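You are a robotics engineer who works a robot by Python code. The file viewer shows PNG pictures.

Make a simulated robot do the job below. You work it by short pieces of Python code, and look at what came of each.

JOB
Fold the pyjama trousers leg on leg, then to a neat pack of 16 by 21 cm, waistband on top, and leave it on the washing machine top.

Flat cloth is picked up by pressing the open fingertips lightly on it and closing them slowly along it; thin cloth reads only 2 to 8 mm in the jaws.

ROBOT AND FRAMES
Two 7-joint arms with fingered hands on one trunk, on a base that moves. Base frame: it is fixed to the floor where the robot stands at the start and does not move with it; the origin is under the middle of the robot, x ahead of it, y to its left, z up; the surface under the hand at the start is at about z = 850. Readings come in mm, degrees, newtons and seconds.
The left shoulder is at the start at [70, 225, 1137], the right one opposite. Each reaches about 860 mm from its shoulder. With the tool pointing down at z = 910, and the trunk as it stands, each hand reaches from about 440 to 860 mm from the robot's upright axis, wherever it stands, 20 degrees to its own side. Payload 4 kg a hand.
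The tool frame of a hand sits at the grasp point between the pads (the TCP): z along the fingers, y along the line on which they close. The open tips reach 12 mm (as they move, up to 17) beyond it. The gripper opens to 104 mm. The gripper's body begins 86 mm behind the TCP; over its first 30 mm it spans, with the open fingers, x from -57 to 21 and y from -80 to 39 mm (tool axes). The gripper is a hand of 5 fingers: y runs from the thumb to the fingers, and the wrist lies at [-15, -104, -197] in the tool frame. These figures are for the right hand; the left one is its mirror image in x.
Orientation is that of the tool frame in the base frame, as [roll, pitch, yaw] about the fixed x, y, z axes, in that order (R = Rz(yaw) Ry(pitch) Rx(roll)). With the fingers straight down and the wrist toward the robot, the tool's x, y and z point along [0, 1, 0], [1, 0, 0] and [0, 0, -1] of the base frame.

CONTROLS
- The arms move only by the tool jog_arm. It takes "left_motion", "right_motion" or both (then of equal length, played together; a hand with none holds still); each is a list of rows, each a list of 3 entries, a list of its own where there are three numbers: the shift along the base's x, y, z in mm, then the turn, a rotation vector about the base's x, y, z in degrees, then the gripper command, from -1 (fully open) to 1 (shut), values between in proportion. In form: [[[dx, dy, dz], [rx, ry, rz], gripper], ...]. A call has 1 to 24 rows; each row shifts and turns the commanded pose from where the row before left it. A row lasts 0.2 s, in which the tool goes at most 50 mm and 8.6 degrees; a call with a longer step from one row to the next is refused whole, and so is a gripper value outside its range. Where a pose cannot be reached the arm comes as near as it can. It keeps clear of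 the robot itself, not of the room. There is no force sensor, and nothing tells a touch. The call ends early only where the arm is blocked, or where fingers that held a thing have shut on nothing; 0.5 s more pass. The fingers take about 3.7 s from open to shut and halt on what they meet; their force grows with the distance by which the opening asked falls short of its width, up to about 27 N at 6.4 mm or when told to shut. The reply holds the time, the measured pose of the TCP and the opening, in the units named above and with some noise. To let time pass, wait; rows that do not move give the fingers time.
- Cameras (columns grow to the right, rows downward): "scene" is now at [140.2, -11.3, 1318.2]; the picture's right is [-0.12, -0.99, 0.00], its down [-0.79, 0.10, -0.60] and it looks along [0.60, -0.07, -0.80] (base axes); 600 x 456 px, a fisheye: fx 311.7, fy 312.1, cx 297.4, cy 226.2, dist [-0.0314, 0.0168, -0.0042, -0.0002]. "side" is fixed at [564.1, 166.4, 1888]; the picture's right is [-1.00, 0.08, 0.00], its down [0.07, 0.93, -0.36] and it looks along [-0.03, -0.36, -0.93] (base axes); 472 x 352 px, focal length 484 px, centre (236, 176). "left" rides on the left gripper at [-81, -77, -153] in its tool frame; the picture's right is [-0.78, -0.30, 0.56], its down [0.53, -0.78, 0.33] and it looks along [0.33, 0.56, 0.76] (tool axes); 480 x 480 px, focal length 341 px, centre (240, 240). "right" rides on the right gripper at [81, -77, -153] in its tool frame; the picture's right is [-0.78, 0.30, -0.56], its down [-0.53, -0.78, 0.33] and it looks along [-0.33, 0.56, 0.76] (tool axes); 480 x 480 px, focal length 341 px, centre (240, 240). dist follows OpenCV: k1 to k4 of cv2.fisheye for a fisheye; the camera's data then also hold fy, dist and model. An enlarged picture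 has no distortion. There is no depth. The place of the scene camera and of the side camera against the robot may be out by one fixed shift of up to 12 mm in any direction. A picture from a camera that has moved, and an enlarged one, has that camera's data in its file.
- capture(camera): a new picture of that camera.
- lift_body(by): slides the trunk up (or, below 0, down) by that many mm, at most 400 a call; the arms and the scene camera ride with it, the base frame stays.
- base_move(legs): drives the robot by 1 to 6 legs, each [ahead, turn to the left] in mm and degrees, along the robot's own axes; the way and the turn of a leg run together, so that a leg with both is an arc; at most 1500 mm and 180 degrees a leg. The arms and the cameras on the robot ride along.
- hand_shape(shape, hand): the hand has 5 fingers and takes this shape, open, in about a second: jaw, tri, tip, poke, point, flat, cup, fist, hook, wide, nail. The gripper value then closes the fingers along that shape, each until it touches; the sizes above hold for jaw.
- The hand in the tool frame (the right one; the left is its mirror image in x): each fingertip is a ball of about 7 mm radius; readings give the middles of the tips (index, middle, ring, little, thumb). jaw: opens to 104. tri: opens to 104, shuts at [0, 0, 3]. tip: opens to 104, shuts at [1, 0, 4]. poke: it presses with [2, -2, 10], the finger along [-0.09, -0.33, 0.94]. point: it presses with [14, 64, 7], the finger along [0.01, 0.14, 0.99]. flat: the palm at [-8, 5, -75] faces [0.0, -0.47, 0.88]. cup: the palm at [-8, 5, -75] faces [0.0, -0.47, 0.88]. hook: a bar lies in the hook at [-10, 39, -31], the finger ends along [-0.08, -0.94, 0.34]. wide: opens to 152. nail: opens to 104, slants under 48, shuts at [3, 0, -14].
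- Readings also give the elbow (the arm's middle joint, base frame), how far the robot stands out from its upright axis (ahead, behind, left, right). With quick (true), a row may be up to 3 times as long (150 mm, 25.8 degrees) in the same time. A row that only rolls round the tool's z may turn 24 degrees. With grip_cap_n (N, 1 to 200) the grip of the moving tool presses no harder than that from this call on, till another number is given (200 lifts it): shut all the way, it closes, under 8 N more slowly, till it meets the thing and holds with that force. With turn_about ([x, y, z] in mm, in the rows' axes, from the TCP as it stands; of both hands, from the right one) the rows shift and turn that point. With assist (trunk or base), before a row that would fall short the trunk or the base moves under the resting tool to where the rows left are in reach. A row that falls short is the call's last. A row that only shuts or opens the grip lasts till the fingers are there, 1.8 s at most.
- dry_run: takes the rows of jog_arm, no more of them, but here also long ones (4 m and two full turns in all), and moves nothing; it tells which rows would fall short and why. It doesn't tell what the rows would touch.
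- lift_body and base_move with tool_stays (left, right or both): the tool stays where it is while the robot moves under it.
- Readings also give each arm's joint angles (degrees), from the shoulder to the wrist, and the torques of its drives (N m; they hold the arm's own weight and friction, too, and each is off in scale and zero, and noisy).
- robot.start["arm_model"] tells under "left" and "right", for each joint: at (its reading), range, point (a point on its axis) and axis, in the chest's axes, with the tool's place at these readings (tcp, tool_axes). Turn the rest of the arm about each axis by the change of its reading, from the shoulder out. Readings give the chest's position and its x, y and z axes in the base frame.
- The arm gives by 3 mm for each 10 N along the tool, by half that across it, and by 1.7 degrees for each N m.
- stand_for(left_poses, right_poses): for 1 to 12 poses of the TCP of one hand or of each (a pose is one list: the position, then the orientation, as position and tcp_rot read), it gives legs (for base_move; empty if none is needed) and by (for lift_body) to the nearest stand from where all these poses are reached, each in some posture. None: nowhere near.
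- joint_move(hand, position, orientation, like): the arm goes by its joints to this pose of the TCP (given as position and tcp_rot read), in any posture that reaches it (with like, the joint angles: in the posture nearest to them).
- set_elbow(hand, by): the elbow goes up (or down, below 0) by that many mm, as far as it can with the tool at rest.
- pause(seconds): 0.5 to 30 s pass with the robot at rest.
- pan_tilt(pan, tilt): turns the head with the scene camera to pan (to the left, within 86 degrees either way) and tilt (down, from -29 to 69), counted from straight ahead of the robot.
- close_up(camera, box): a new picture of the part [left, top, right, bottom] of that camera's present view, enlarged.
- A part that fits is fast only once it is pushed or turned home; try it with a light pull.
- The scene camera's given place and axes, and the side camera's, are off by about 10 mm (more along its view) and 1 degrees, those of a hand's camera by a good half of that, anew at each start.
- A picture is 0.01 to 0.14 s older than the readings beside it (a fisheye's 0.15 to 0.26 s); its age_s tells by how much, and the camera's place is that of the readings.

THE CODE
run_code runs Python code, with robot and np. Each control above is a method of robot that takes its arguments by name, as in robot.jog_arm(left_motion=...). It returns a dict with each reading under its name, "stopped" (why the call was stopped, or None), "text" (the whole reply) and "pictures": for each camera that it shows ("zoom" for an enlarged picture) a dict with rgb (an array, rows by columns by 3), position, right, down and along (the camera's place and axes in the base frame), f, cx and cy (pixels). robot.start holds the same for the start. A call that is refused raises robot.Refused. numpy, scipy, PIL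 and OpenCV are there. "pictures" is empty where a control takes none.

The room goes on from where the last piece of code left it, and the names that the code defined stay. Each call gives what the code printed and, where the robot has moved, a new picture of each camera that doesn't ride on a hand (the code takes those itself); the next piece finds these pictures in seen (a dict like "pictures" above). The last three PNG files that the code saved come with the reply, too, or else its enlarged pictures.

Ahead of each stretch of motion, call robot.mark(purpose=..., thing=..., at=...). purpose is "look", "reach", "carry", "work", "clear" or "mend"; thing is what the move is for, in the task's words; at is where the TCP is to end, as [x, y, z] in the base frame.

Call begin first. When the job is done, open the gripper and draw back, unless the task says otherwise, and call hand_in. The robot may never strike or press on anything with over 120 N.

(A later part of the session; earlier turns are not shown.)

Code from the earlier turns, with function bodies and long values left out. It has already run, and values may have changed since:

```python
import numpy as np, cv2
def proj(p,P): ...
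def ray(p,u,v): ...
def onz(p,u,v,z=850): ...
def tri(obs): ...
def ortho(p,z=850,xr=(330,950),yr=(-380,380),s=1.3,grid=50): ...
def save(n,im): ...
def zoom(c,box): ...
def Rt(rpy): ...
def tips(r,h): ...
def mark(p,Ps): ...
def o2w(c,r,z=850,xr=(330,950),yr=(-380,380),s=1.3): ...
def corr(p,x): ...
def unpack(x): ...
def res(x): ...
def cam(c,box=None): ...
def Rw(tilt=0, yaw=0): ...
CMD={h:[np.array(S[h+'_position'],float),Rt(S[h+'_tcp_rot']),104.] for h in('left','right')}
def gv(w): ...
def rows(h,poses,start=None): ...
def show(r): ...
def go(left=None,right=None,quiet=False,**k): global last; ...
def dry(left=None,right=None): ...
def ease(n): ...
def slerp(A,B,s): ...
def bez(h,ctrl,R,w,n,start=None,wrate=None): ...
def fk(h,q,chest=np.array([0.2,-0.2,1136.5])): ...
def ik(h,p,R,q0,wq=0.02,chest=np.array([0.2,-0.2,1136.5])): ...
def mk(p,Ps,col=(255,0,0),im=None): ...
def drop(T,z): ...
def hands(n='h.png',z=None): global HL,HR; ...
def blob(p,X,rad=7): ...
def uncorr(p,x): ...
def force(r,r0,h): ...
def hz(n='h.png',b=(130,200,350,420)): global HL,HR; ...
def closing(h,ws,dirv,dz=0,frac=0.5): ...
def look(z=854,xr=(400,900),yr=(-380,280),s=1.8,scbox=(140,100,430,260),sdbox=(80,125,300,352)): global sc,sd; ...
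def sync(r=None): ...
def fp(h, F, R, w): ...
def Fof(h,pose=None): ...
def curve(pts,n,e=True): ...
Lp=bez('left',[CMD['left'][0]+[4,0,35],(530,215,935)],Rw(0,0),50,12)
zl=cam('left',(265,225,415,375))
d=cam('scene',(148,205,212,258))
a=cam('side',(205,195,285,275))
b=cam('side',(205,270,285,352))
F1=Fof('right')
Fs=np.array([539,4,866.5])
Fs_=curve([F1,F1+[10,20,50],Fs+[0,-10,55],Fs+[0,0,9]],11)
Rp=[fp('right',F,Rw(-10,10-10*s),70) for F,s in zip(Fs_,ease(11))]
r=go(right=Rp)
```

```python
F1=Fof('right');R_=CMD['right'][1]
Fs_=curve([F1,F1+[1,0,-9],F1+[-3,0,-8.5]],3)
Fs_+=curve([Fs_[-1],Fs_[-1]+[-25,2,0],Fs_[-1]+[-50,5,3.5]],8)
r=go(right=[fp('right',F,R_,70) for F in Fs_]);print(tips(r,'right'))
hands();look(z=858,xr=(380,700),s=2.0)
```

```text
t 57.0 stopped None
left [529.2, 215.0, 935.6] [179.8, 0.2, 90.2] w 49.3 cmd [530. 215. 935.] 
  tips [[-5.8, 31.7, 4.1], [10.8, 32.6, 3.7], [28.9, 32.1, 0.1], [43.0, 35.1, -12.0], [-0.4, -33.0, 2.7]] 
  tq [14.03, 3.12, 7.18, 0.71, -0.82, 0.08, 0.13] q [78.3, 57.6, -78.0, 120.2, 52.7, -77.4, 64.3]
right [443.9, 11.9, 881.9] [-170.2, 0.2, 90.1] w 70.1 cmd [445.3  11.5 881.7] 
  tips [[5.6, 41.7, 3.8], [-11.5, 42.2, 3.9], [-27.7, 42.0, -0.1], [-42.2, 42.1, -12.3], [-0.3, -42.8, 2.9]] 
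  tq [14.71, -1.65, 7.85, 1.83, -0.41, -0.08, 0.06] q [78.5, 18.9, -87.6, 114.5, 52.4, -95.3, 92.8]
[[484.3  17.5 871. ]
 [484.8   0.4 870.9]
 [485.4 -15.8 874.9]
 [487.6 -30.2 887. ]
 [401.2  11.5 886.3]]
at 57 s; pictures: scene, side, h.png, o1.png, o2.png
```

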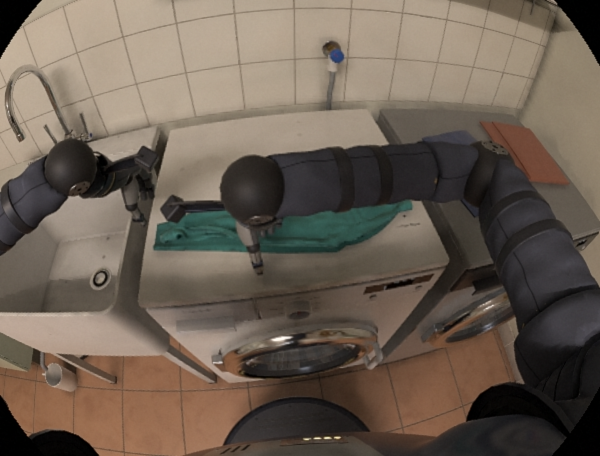

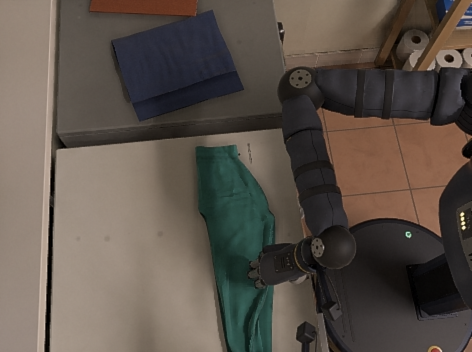

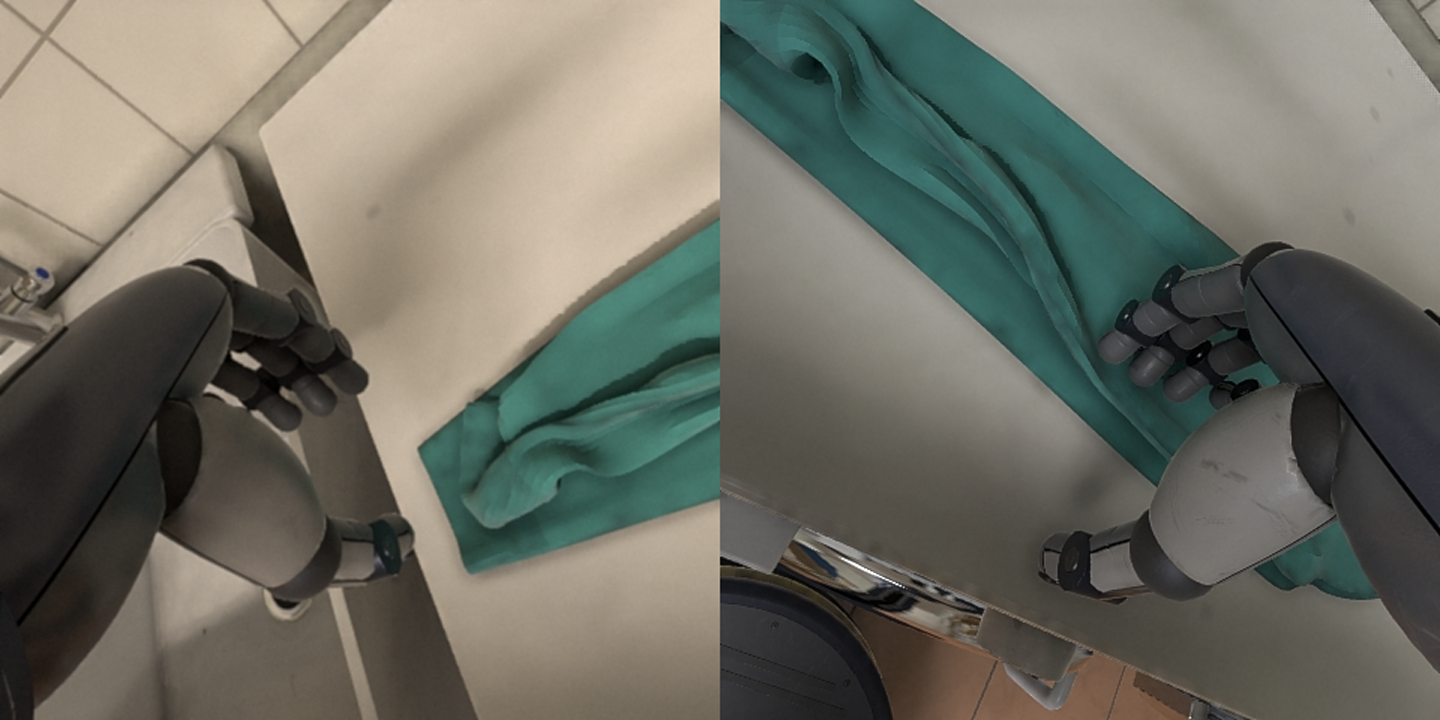

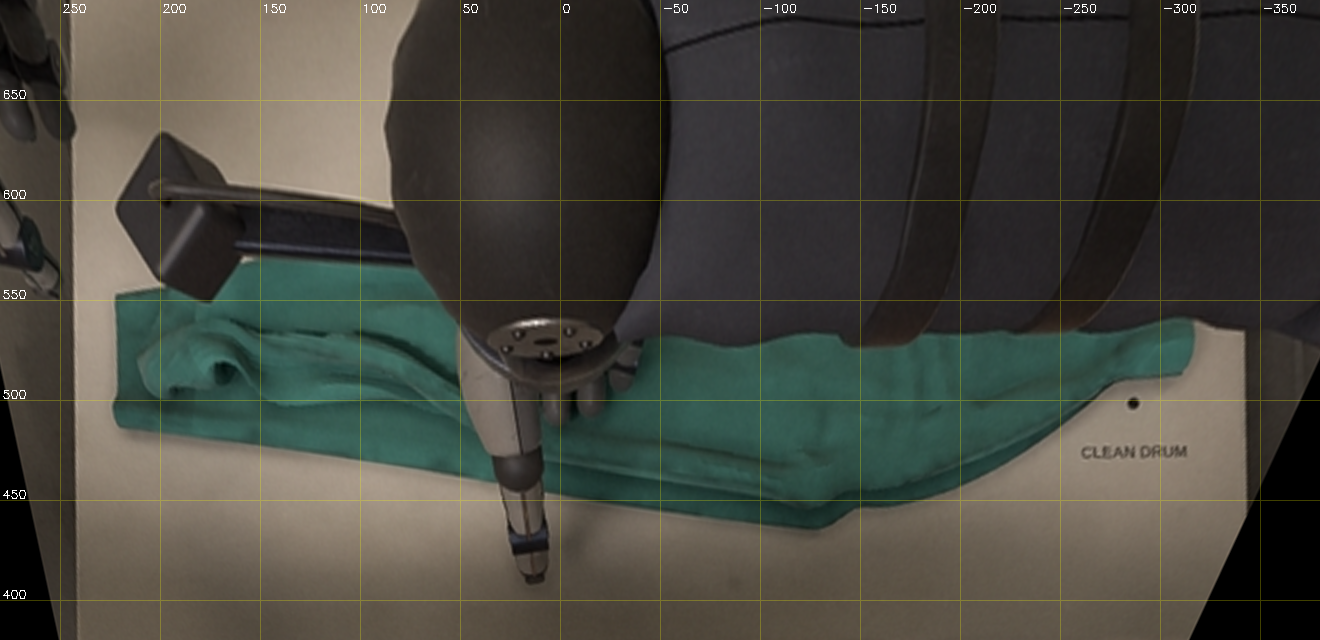

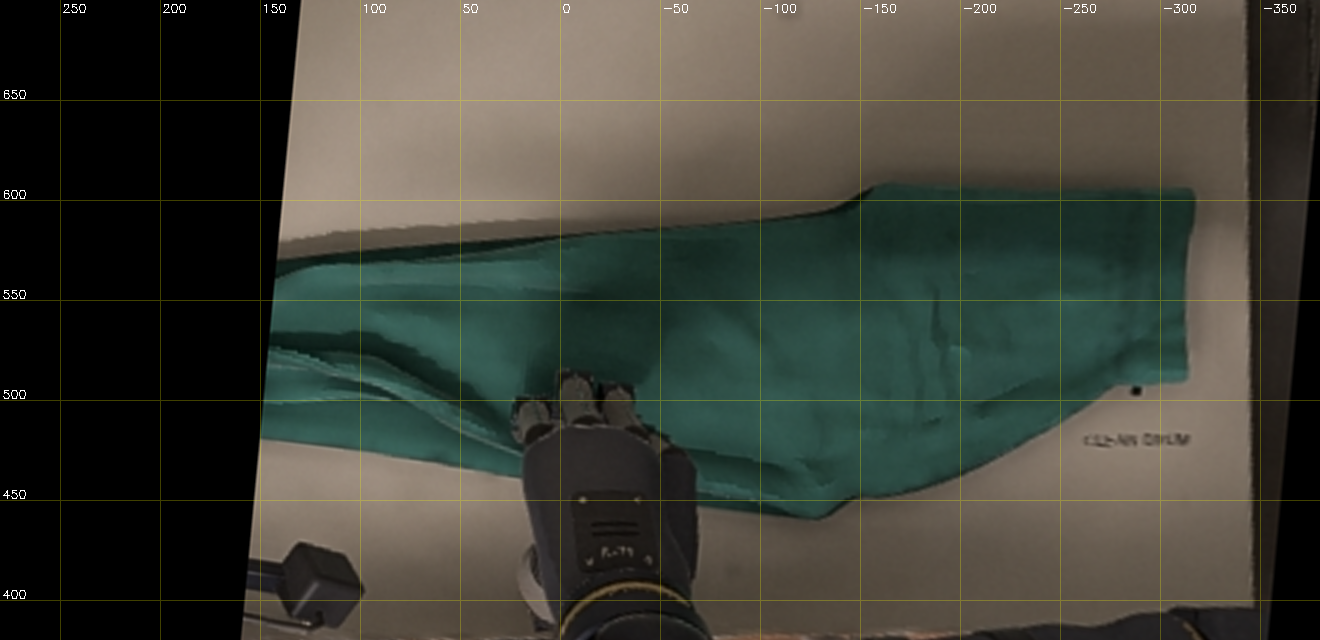

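```python
F1=Fof('right')
Fs_=curve([F1,F1+[-8,25,-2],F1+[-22,42,-3],F1+[-42,46,-3]],9)
Rp=[fp('right',F,R_,70) for F in Fs_]
dry(right=Rp)
r=go(right=Rp);print(tips(r,'right'))
hands();look(z=858,xr=(380,700),s=2.0)
```

```text
every row is in reach
right fingertips at the last pose, as now bent (base frame): [[443.0, 64.0, 868.0], [443.0, 47.0, 868.0], [444.0, 30.0, 872.0], [446.0, 16.0, 883.0], [359.0, 58.0, 883.0]]
t 59.3 stopped None
left [529.4, 215.0, 935.3] [179.8, 0.2, 90.2] w 49.3 cmd [530. 215. 935.] 
  tips [[-5.8, 31.7, 4.1], [10.8, 32.6, 3.7], [28.9, 32.1, 0.1], [43.0, 35.1, -12.0], [-0.4, -33.0, 2.7]] 
  tq [14.18, 3.49, 7.29, 0.59, -0.79, 0.12, 0.14] q [78.4, 57.6, -78.0, 120.2, 52.8, -77.5, 64.2]
right [402.2, 57.3, 878.9] [-170.1, 0.1, 90.1] w 70.1 cmd [403.3  57.5 878.7] 
  tips [[5.6, 41.7, 3.8], [-11.5, 42.2, 3.9], [-27.7, 42.0, -0.1], [-42.2, 42.1, -12.3], [-0.3, -42.8, 2.9]] 
  tq [14.2, -2.0, 7.73, 1.71, -0.41, -0.1, 0.1] q [78.1, 9.9, -89.1, 114.9, 52.2, -100.1, 101.1]
[[442.6  63.  868. ]
 [443.1  45.9 867.8]
 [443.6  29.7 871.8]
 [445.9  15.2 883.9]
 [359.5  56.9 883.4]]
at 59 s; pictures: scene, side, h.png, o1.png, o2.png
```

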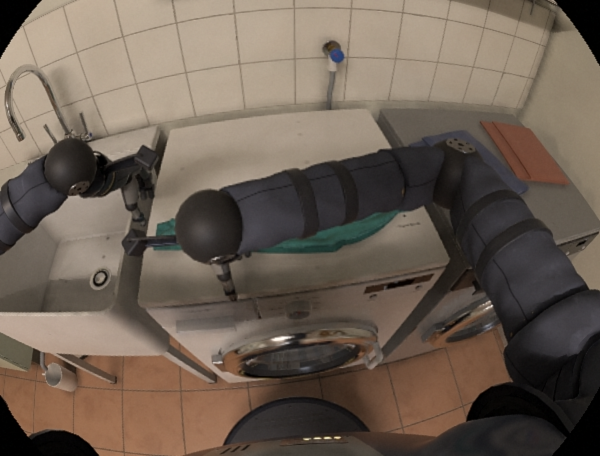

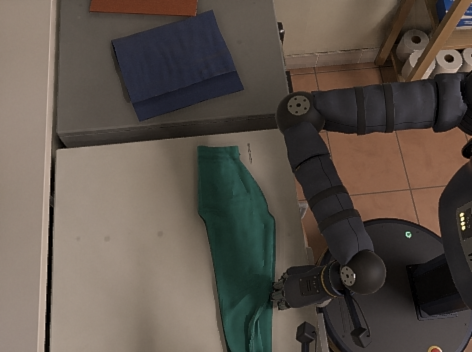

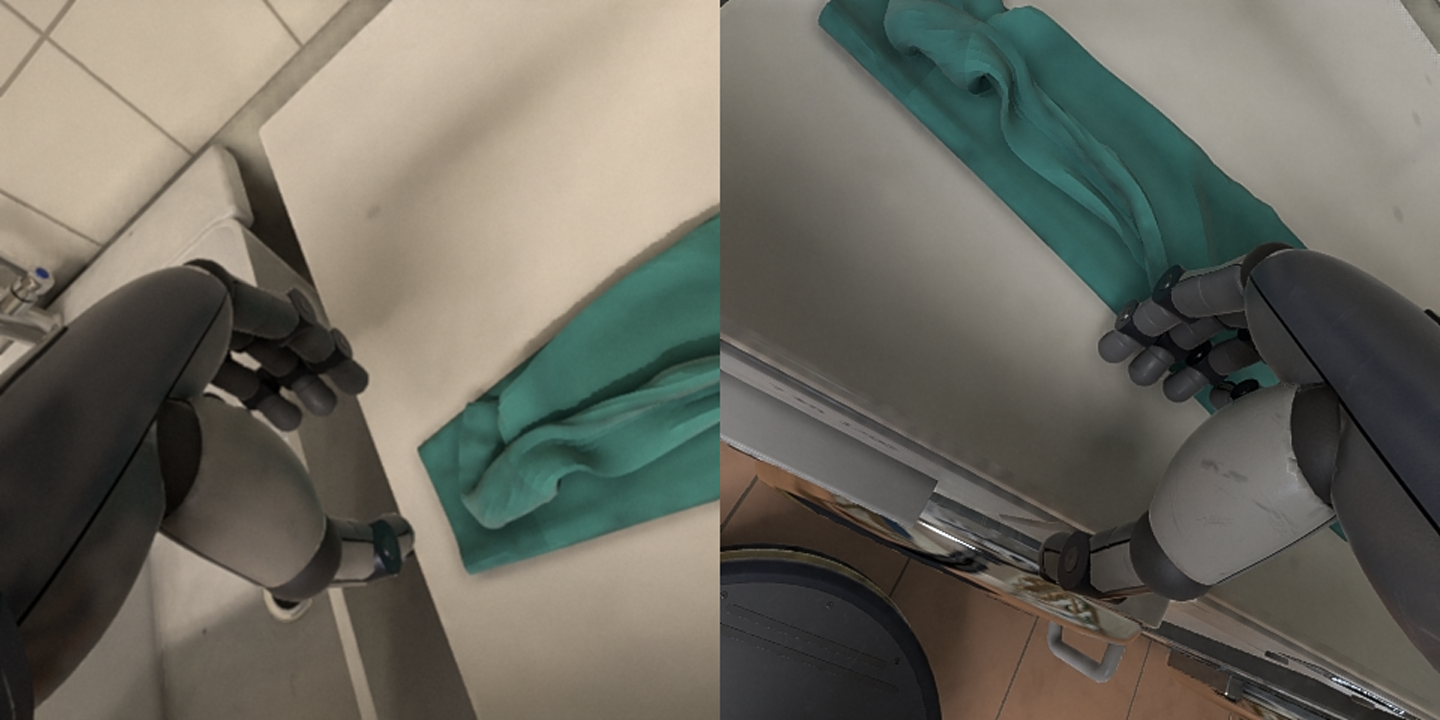

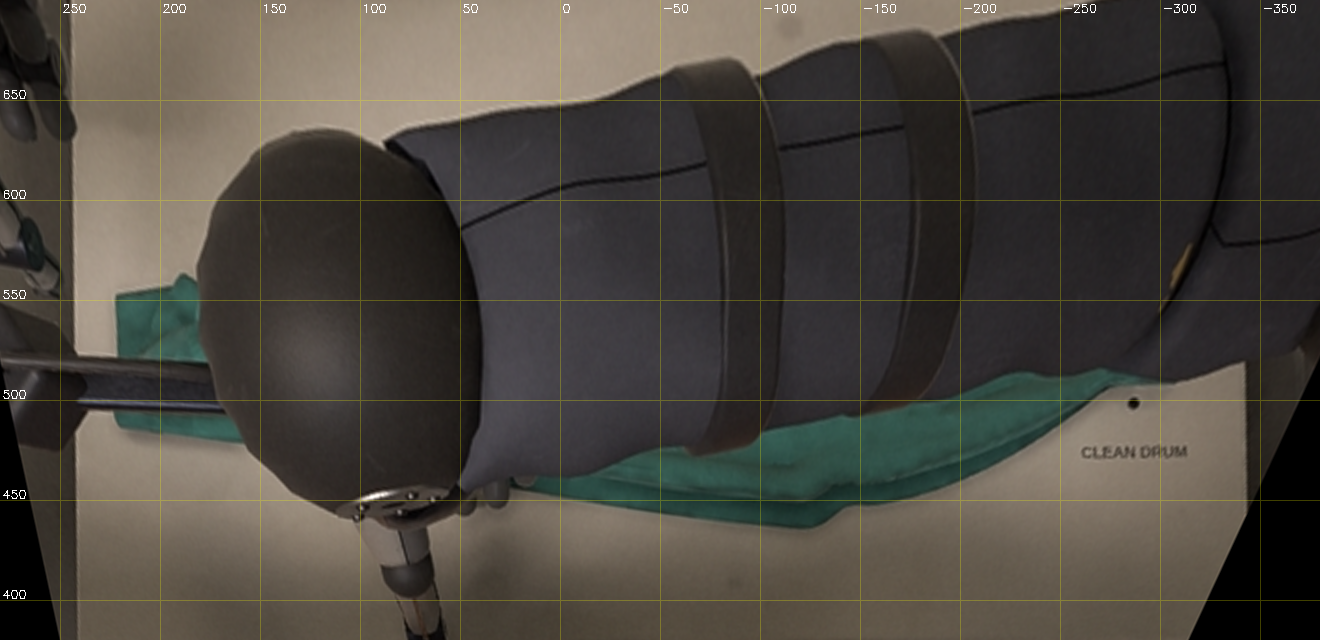

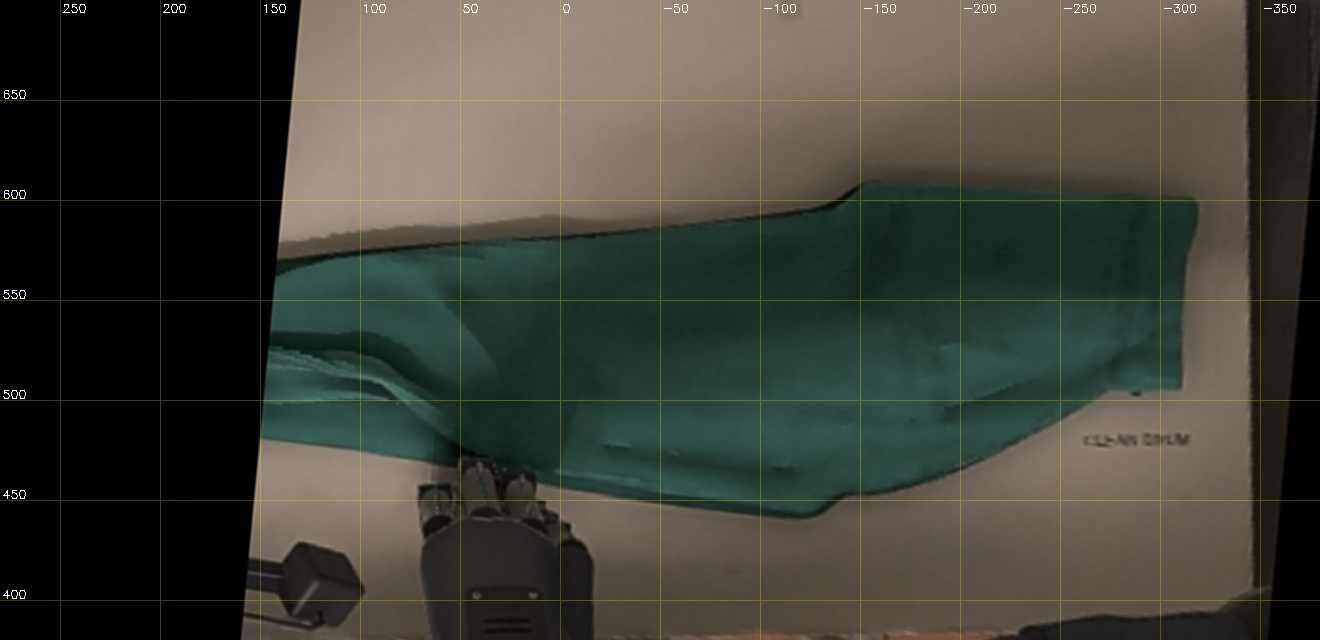

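```python
zr=cam('right',(70,0,290,170));zl=cam('left',(275,205,480,385))
save('h.png',cv2.resize(zr['rgb'],None,fx=2,fy=2));save('a.png',cv2.resize(zl['rgb'],None,fx=2,fy=2))
```

```text
at 59 s; pictures: h.png, a.png
```

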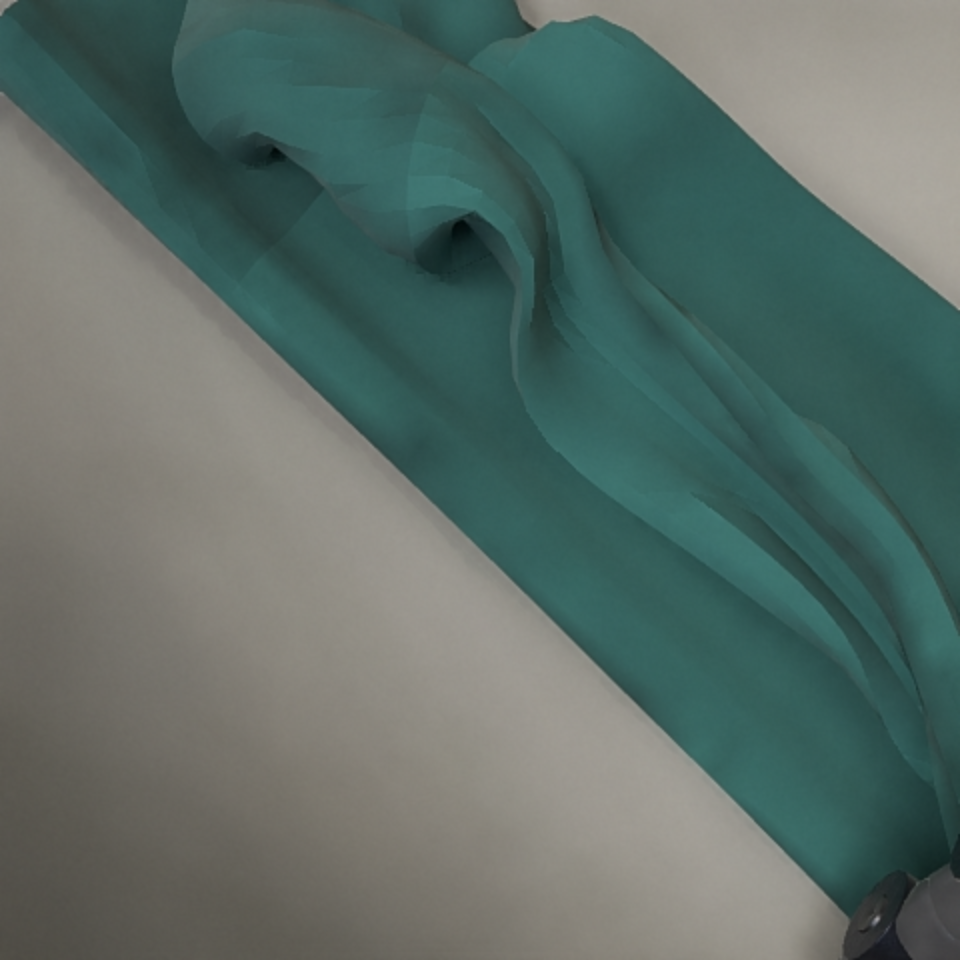

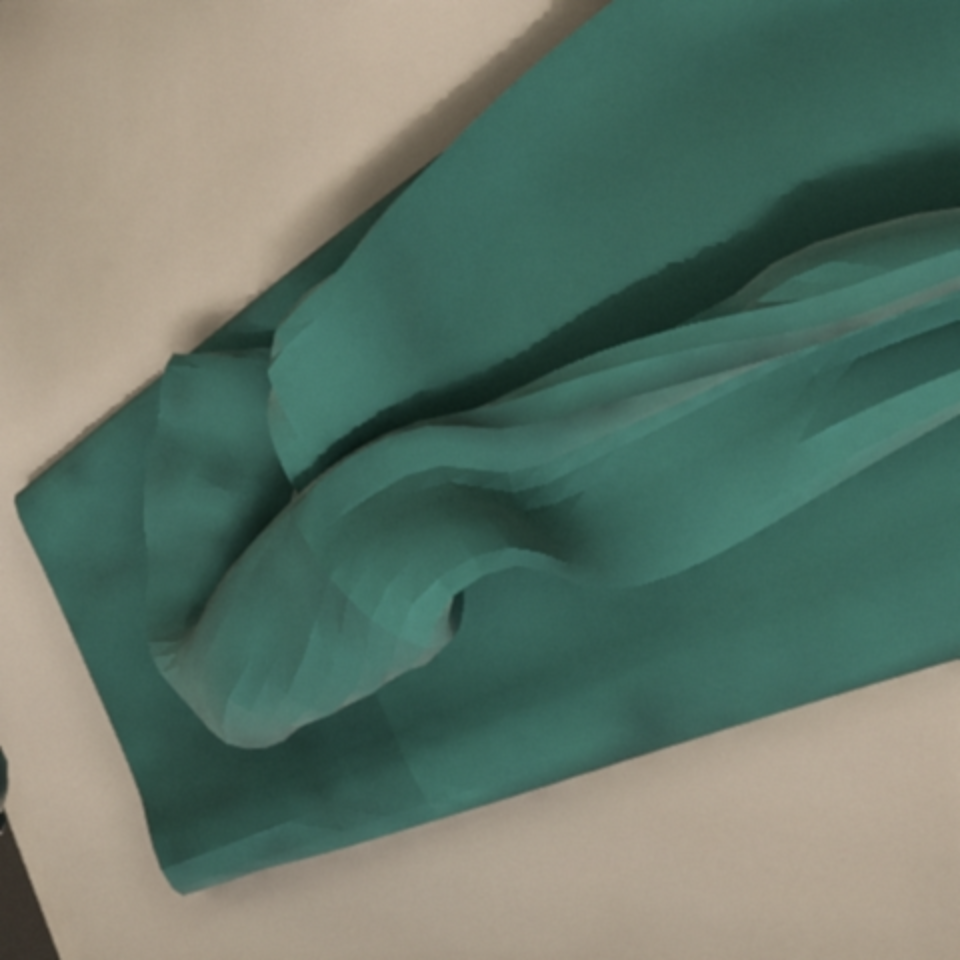

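```python
print(tri([(zl,175/2,355/2),(d,403/1.6,319/1.6)]), 'inner corner')
print(tri([(zl,455/2,597/2),(zr,460/2,222/2)]),'dent')
print(tri([(zl,333/2,575/2),(zr,410/2,170/2)]),'band line')
print(tri([(zl,810/2,245/2),(zr,825/2,425/2)]),'bulge')
Rp=bez('right',[(420,20,960),(520,-200,1000),(555,-315,985)],Rw(0,90),60,18)
dry(right=Rp+[((555,-275,870),Rw(0,90),60),((550,-130,1000),Rw(-10,90),60),((540,30,890),Rw(-30,90),60),((540,110,890),Rw(-30,90),60)])
```

```text
(array([561.5, 187.3, 859.4]), [np.float64(0.020835922428068327), np.float64(0.02083592242824191)]) inner corner
(array([505.4, 164.3, 872.2]), [np.float64(1.680228287700895), np.float64(1.6802282877008088)]) dent
(array([518.4, 177.1, 860.5]), [np.float64(3.9026192192117732), np.float64(3.902619219211824)]) band line
(array([524.7, 106.4, 869.4]), [np.float64(0.14863203140973122), np.float64(0.14863203140973813)]) bulge
every row is in reach
right fingertips at the last pose, as now bent (base frame): [[533.0, 145.0, 865.0], [550.0, 145.0, 865.0], [567.0, 147.0, 869.0], [581.0, 153.0, 879.0], [539.0, 71.0, 909.0]]
at 59 s; pictures: scene, side
```

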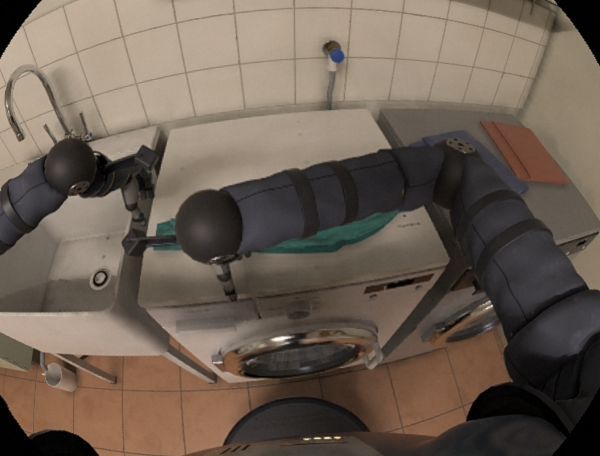

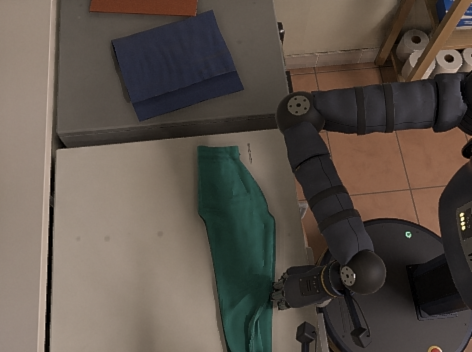

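```python
robot.mark(purpose='mend',thing='pyjama trousers: straighten the top cuff',at=[516,124,873])
Lp=[tuple(CMD['left'])]*7+bez('left',[(518,135,930),(516,124,892)],Rw(0,0),38,11)
r=go(left=Lp,right=Rp);print(tips(r,'left'))
hands(z=868);look(z=858,xr=(380,700),s=2.0)
```

```text
t 63.4 stopped None
left [515.7, 123.4, 892.6] [179.9, 0.2, 90.2] w 38.1 cmd [516. 124. 892.] 
  tips [[-5.9, 25.9, 3.9], [11.3, 26.3, 4.7], [28.2, 26.8, 0.0], [43.2, 29.5, -11.7], [0.5, -26.7, 2.9]] 
  tq [15.03, 3.17, 7.42, 1.67, -0.86, -0.07, 0.13] q [75.0, 42.9, -82.8, 120.0, 42.8, -83.8, 77.5]
right [553.1, -315.1, 985.0] [179.9, 0.0, 179.9] w 60.1 cmd [ 555. -315.  985.] 
  tips [[6.1, 36.6, 4.0], [-12.0, 37.5, 3.9], [-27.7, 38.5, 0.2], [-41.5, 36.2, -11.4], [0.4, -37.9, 2.8]] 
  tq [15.49, 1.2, 7.75, 1.3, 0.67, 0.33, 0.09] q [80.7, 55.3, -67.3, 73.8, 115.8, -90.6, -69.3]
[[541.6 117.6 888.8]
 [542.  134.8 887.9]
 [542.4 151.7 892.5]
 [545.  166.7 904.2]
 [489.  123.8 889.7]]
at 63 s; pictures: scene, side, h.png, o1.png, o2.png
```

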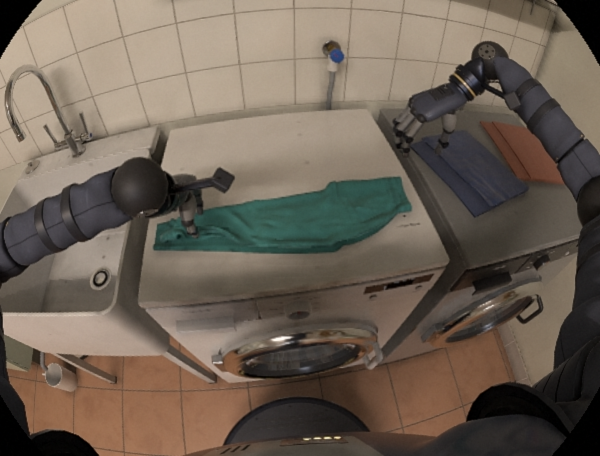

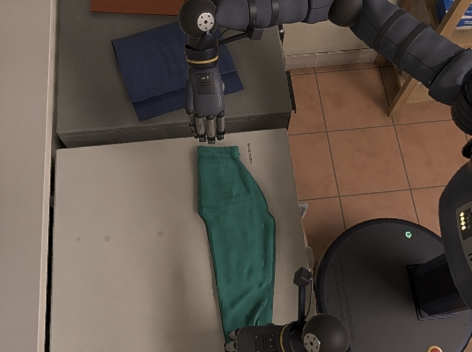

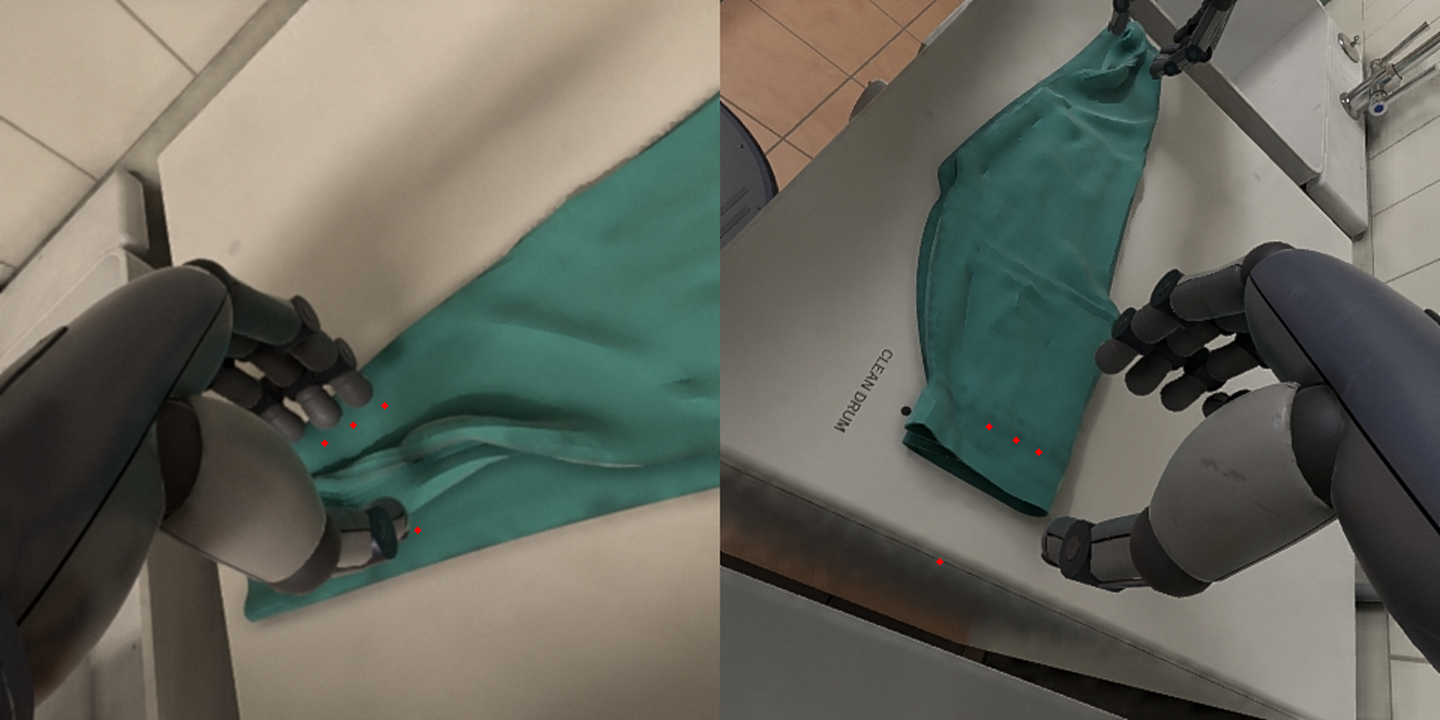

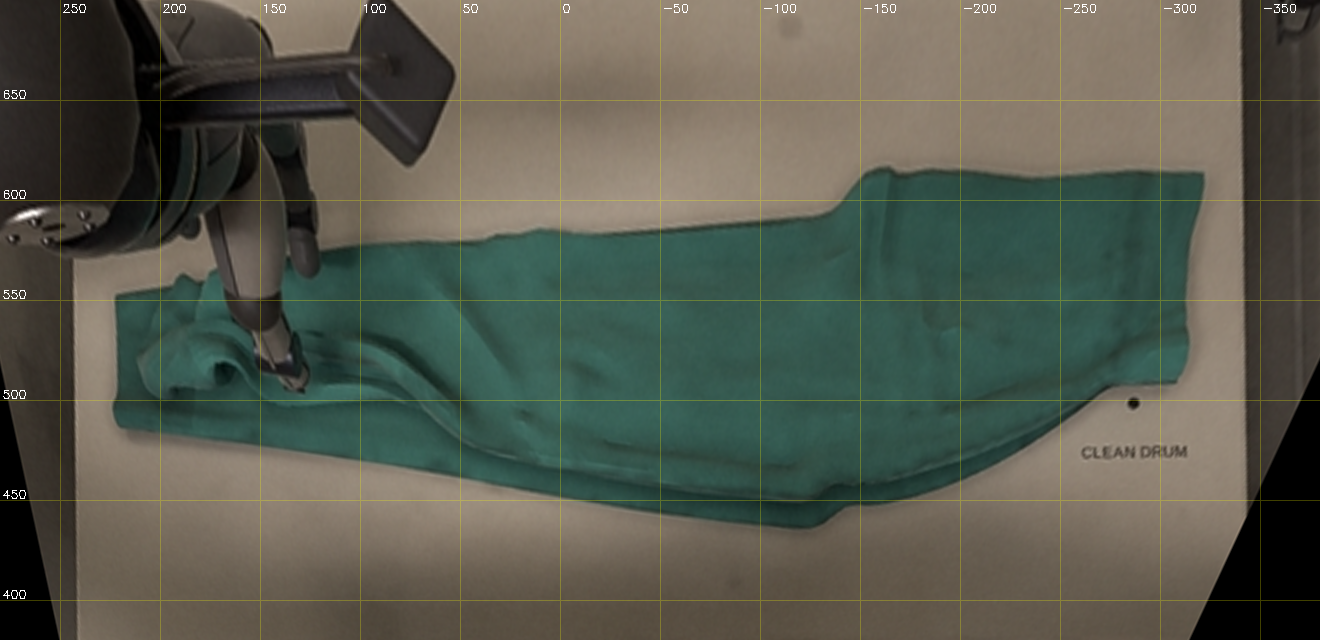

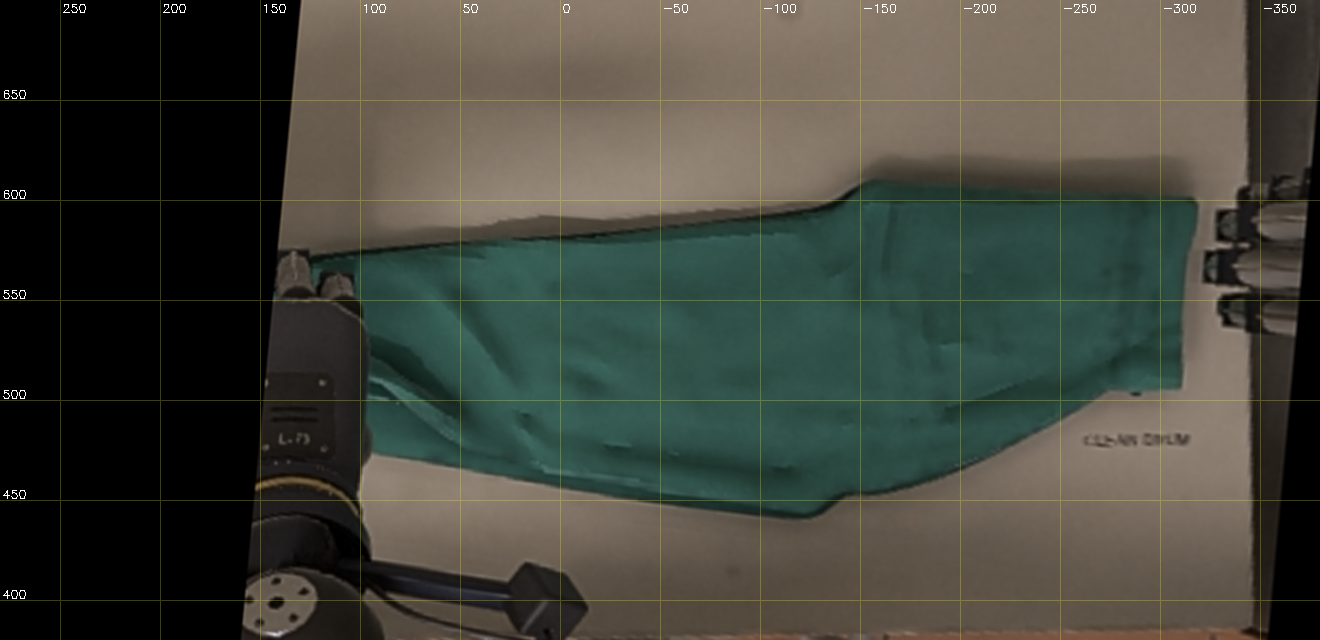

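```python
R_=Rw(0,0)
Lp=bez('left',[(515,124,870.5)],R_,38,4)
Lp+=[((515,124,870.5),R_,max(0,38-5*i)) for i in range(1,10)]
r=go(left=Lp,grip_cap_n=8);print(tips(r,'left'))
HL=cam('left',(130,200,400,430));d=cam('scene',(148,195,230,260));save('h.png',np.hstack([cv2.resize(HL['rgb'],(720,720)),cv2.resize(d['rgb'],(720,720))]))
```

```text
t 68.4 stopped None
left [514.6, 123.8, 871.1] [179.8, 0.2, 90.2] w 11.2 cmd [515.  124.  870.5] 
  tips [[-6.6, 9.1, 3.0], [10.9, 10.6, 3.2], [27.6, 6.9, 1.3], [43.2, 10.3, -12.0], [-2.0, -6.4, 0.8]] 
  tq [15.15, 2.89, 7.46, 1.79, -0.82, -0.09, 0.14] q [72.5, 42.9, -84.0, 119.4, 39.7, -82.2, 78.2]
right [553.5, -315.1, 984.7] [180.0, 0.0, 179.9] w 60.1 cmd [ 555. -315.  985.] 
  tips [[6.1, 36.6, 4.0], [-12.0, 37.5, 3.9], [-27.7, 38.5, 0.2], [-41.5, 36.2, -11.4], [0.4, -37.9, 2.8]] 
  tq [15.39, 0.97, 8.08, 1.82, 0.72, 0.22, 0.08] q [80.7, 55.3, -67.4, 73.8, 115.8, -90.5, -69.3]
[[523.7 117.2 868.2]
 [525.2 134.7 867.9]
 [521.4 151.4 869.7]
 [524.7 167.1 883. ]
 [508.2 121.8 870.3]]
at 68 s; pictures: scene, side, h.png
```

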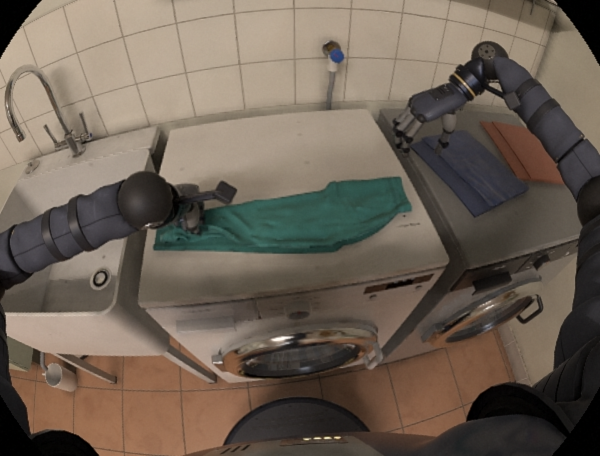

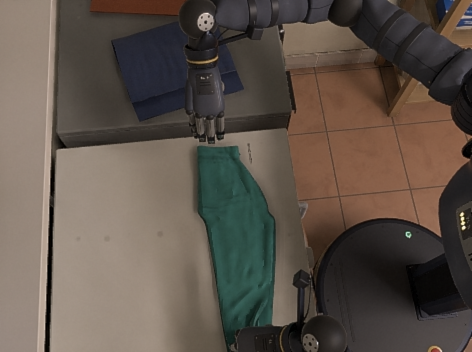

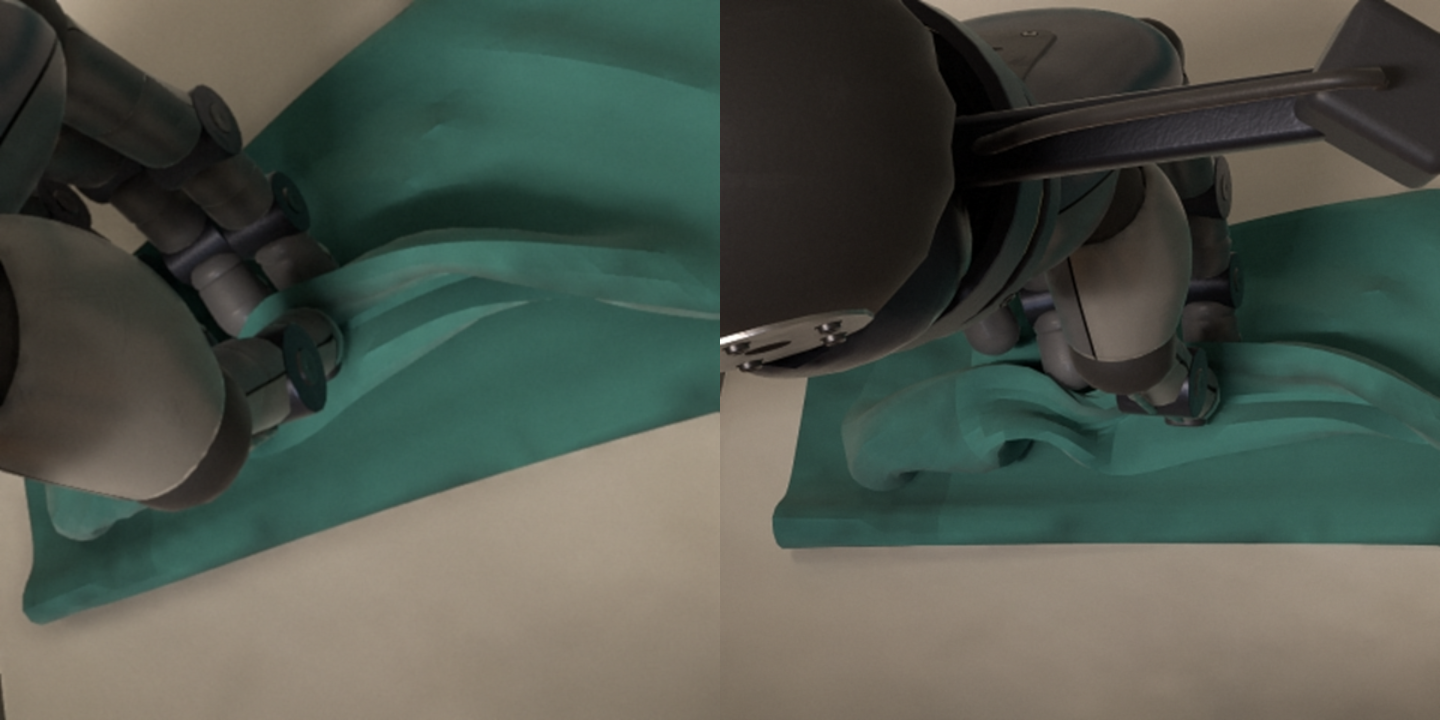

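```python
Lp=bez('left',[(515,123,895),(518,117,926)],R_,0,8)
r=go(left=Lp)
HL=cam('left',(130,200,480,480));d=cam('scene',(135,175,250,265));save('h.png',np.hstack([cv2.resize(HL['rgb'],(720,720)),cv2.resize(d['rgb'],(720,720))]))
HR=cam('right',(190,0,330,120));save('a.png',cv2.resize(HR['rgb'],(720,720)))
```

```text
t 70.3 stopped None
left [517.1, 116.6, 926.5] [179.9, 0.2, 90.1] w 10.8 cmd [518. 117. 926.] 
  tips [[-6.6, 9.1, 3.0], [10.9, 10.6, 3.2], [27.6, 6.9, 1.3], [42.9, 8.3, -12.9], [-2.0, -6.4, 0.8]] 
  tq [16.18, 2.99, 7.62, 0.6, -0.82, 0.04, 0.1] q [78.5, 41.6, -80.3, 120.1, 47.4, -87.2, 76.6]
right [553.5, -315.2, 984.7] [180.0, 0.0, 179.9] w 60.1 cmd [ 555. -315.  985.] 
  tips [[6.1, 36.6, 4.0], [-12.0, 37.5, 3.9], [-27.7, 38.5, 0.2], [-41.5, 36.2, -11.4], [0.4, -37.9, 2.8]] 
  tq [15.07, 0.84, 7.82, 1.83, 0.75, 0.24, 0.04] q [80.7, 55.3, -67.3, 73.7, 115.8, -90.6, -69.3]
at 70 s; pictures: scene, side, h.png, a.png
```

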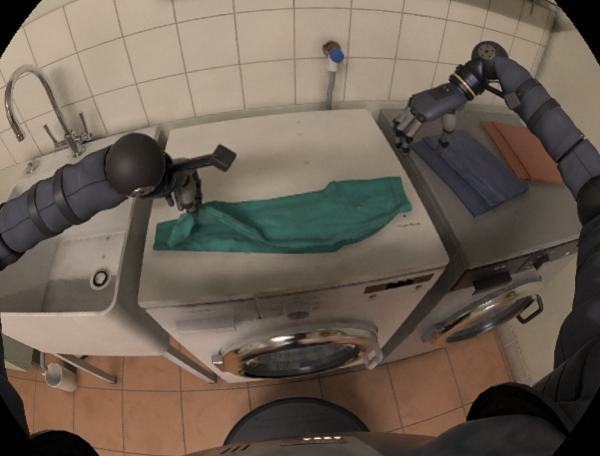

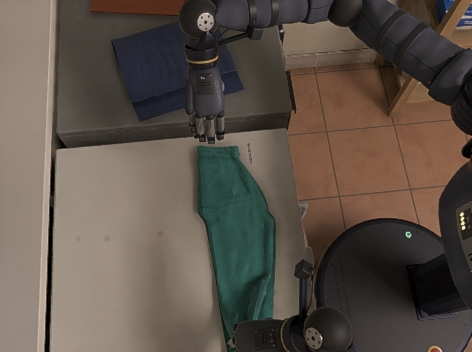

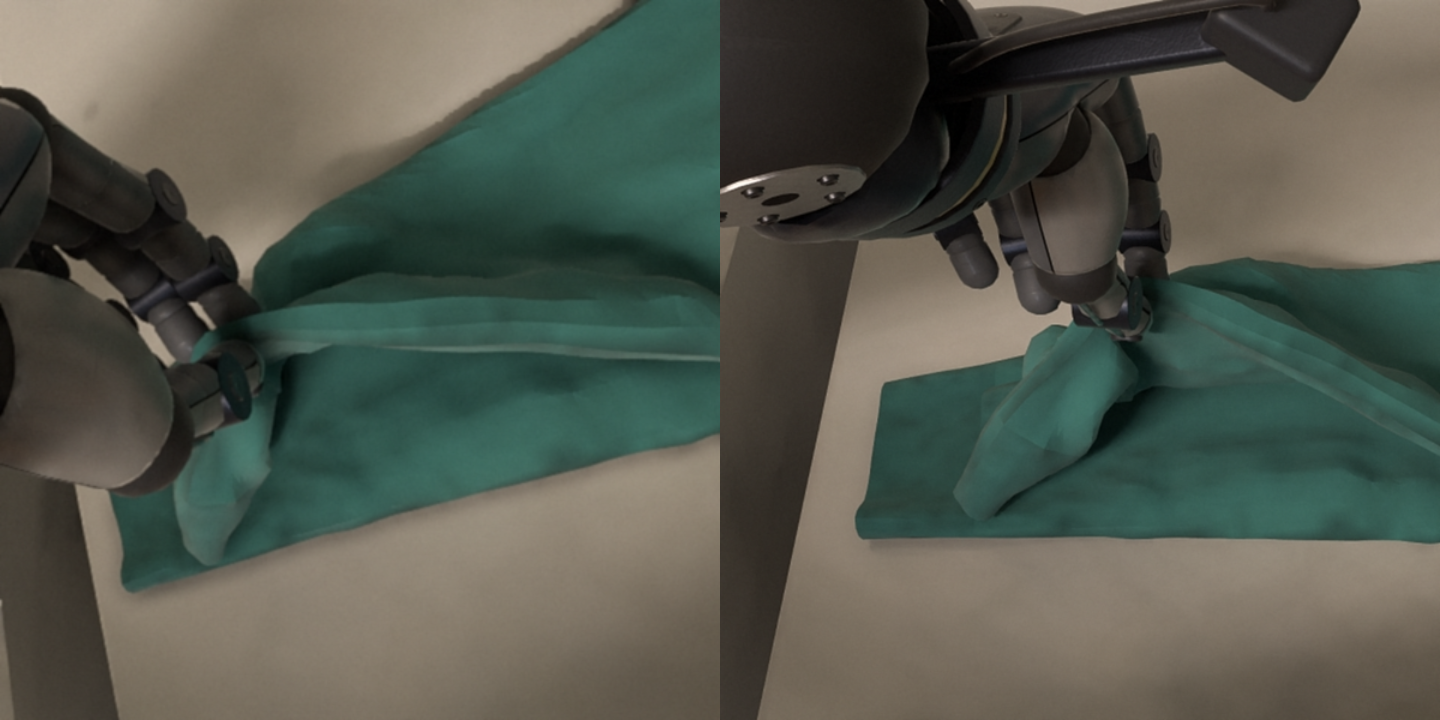

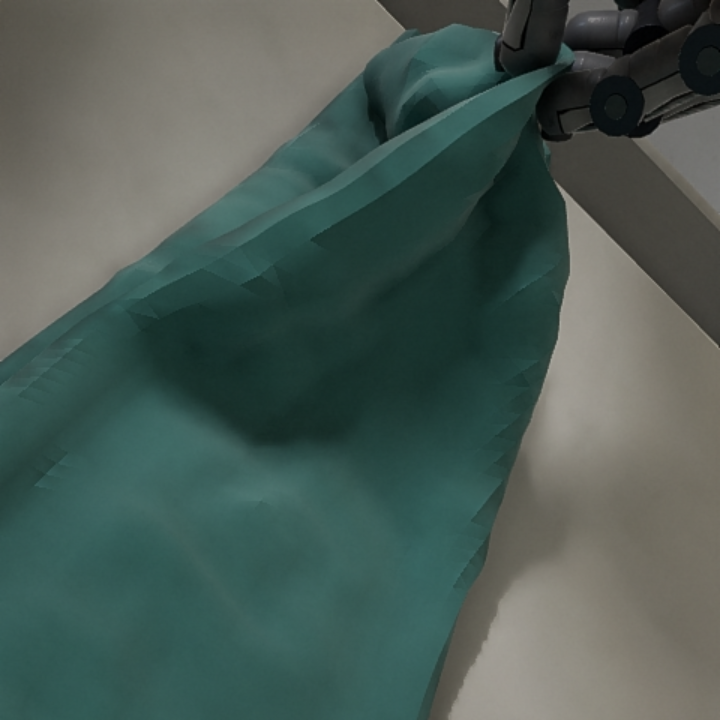

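```python
HL=cam('left',(180,290,330,460));d=cam('scene',(158,200,212,254));save('h.png',np.hstack([cv2.resize(HL['rgb'],(800,800)),cv2.resize(d['rgb'],(800,800))]))
```

```text
at 70 s; pictures: h.png
```

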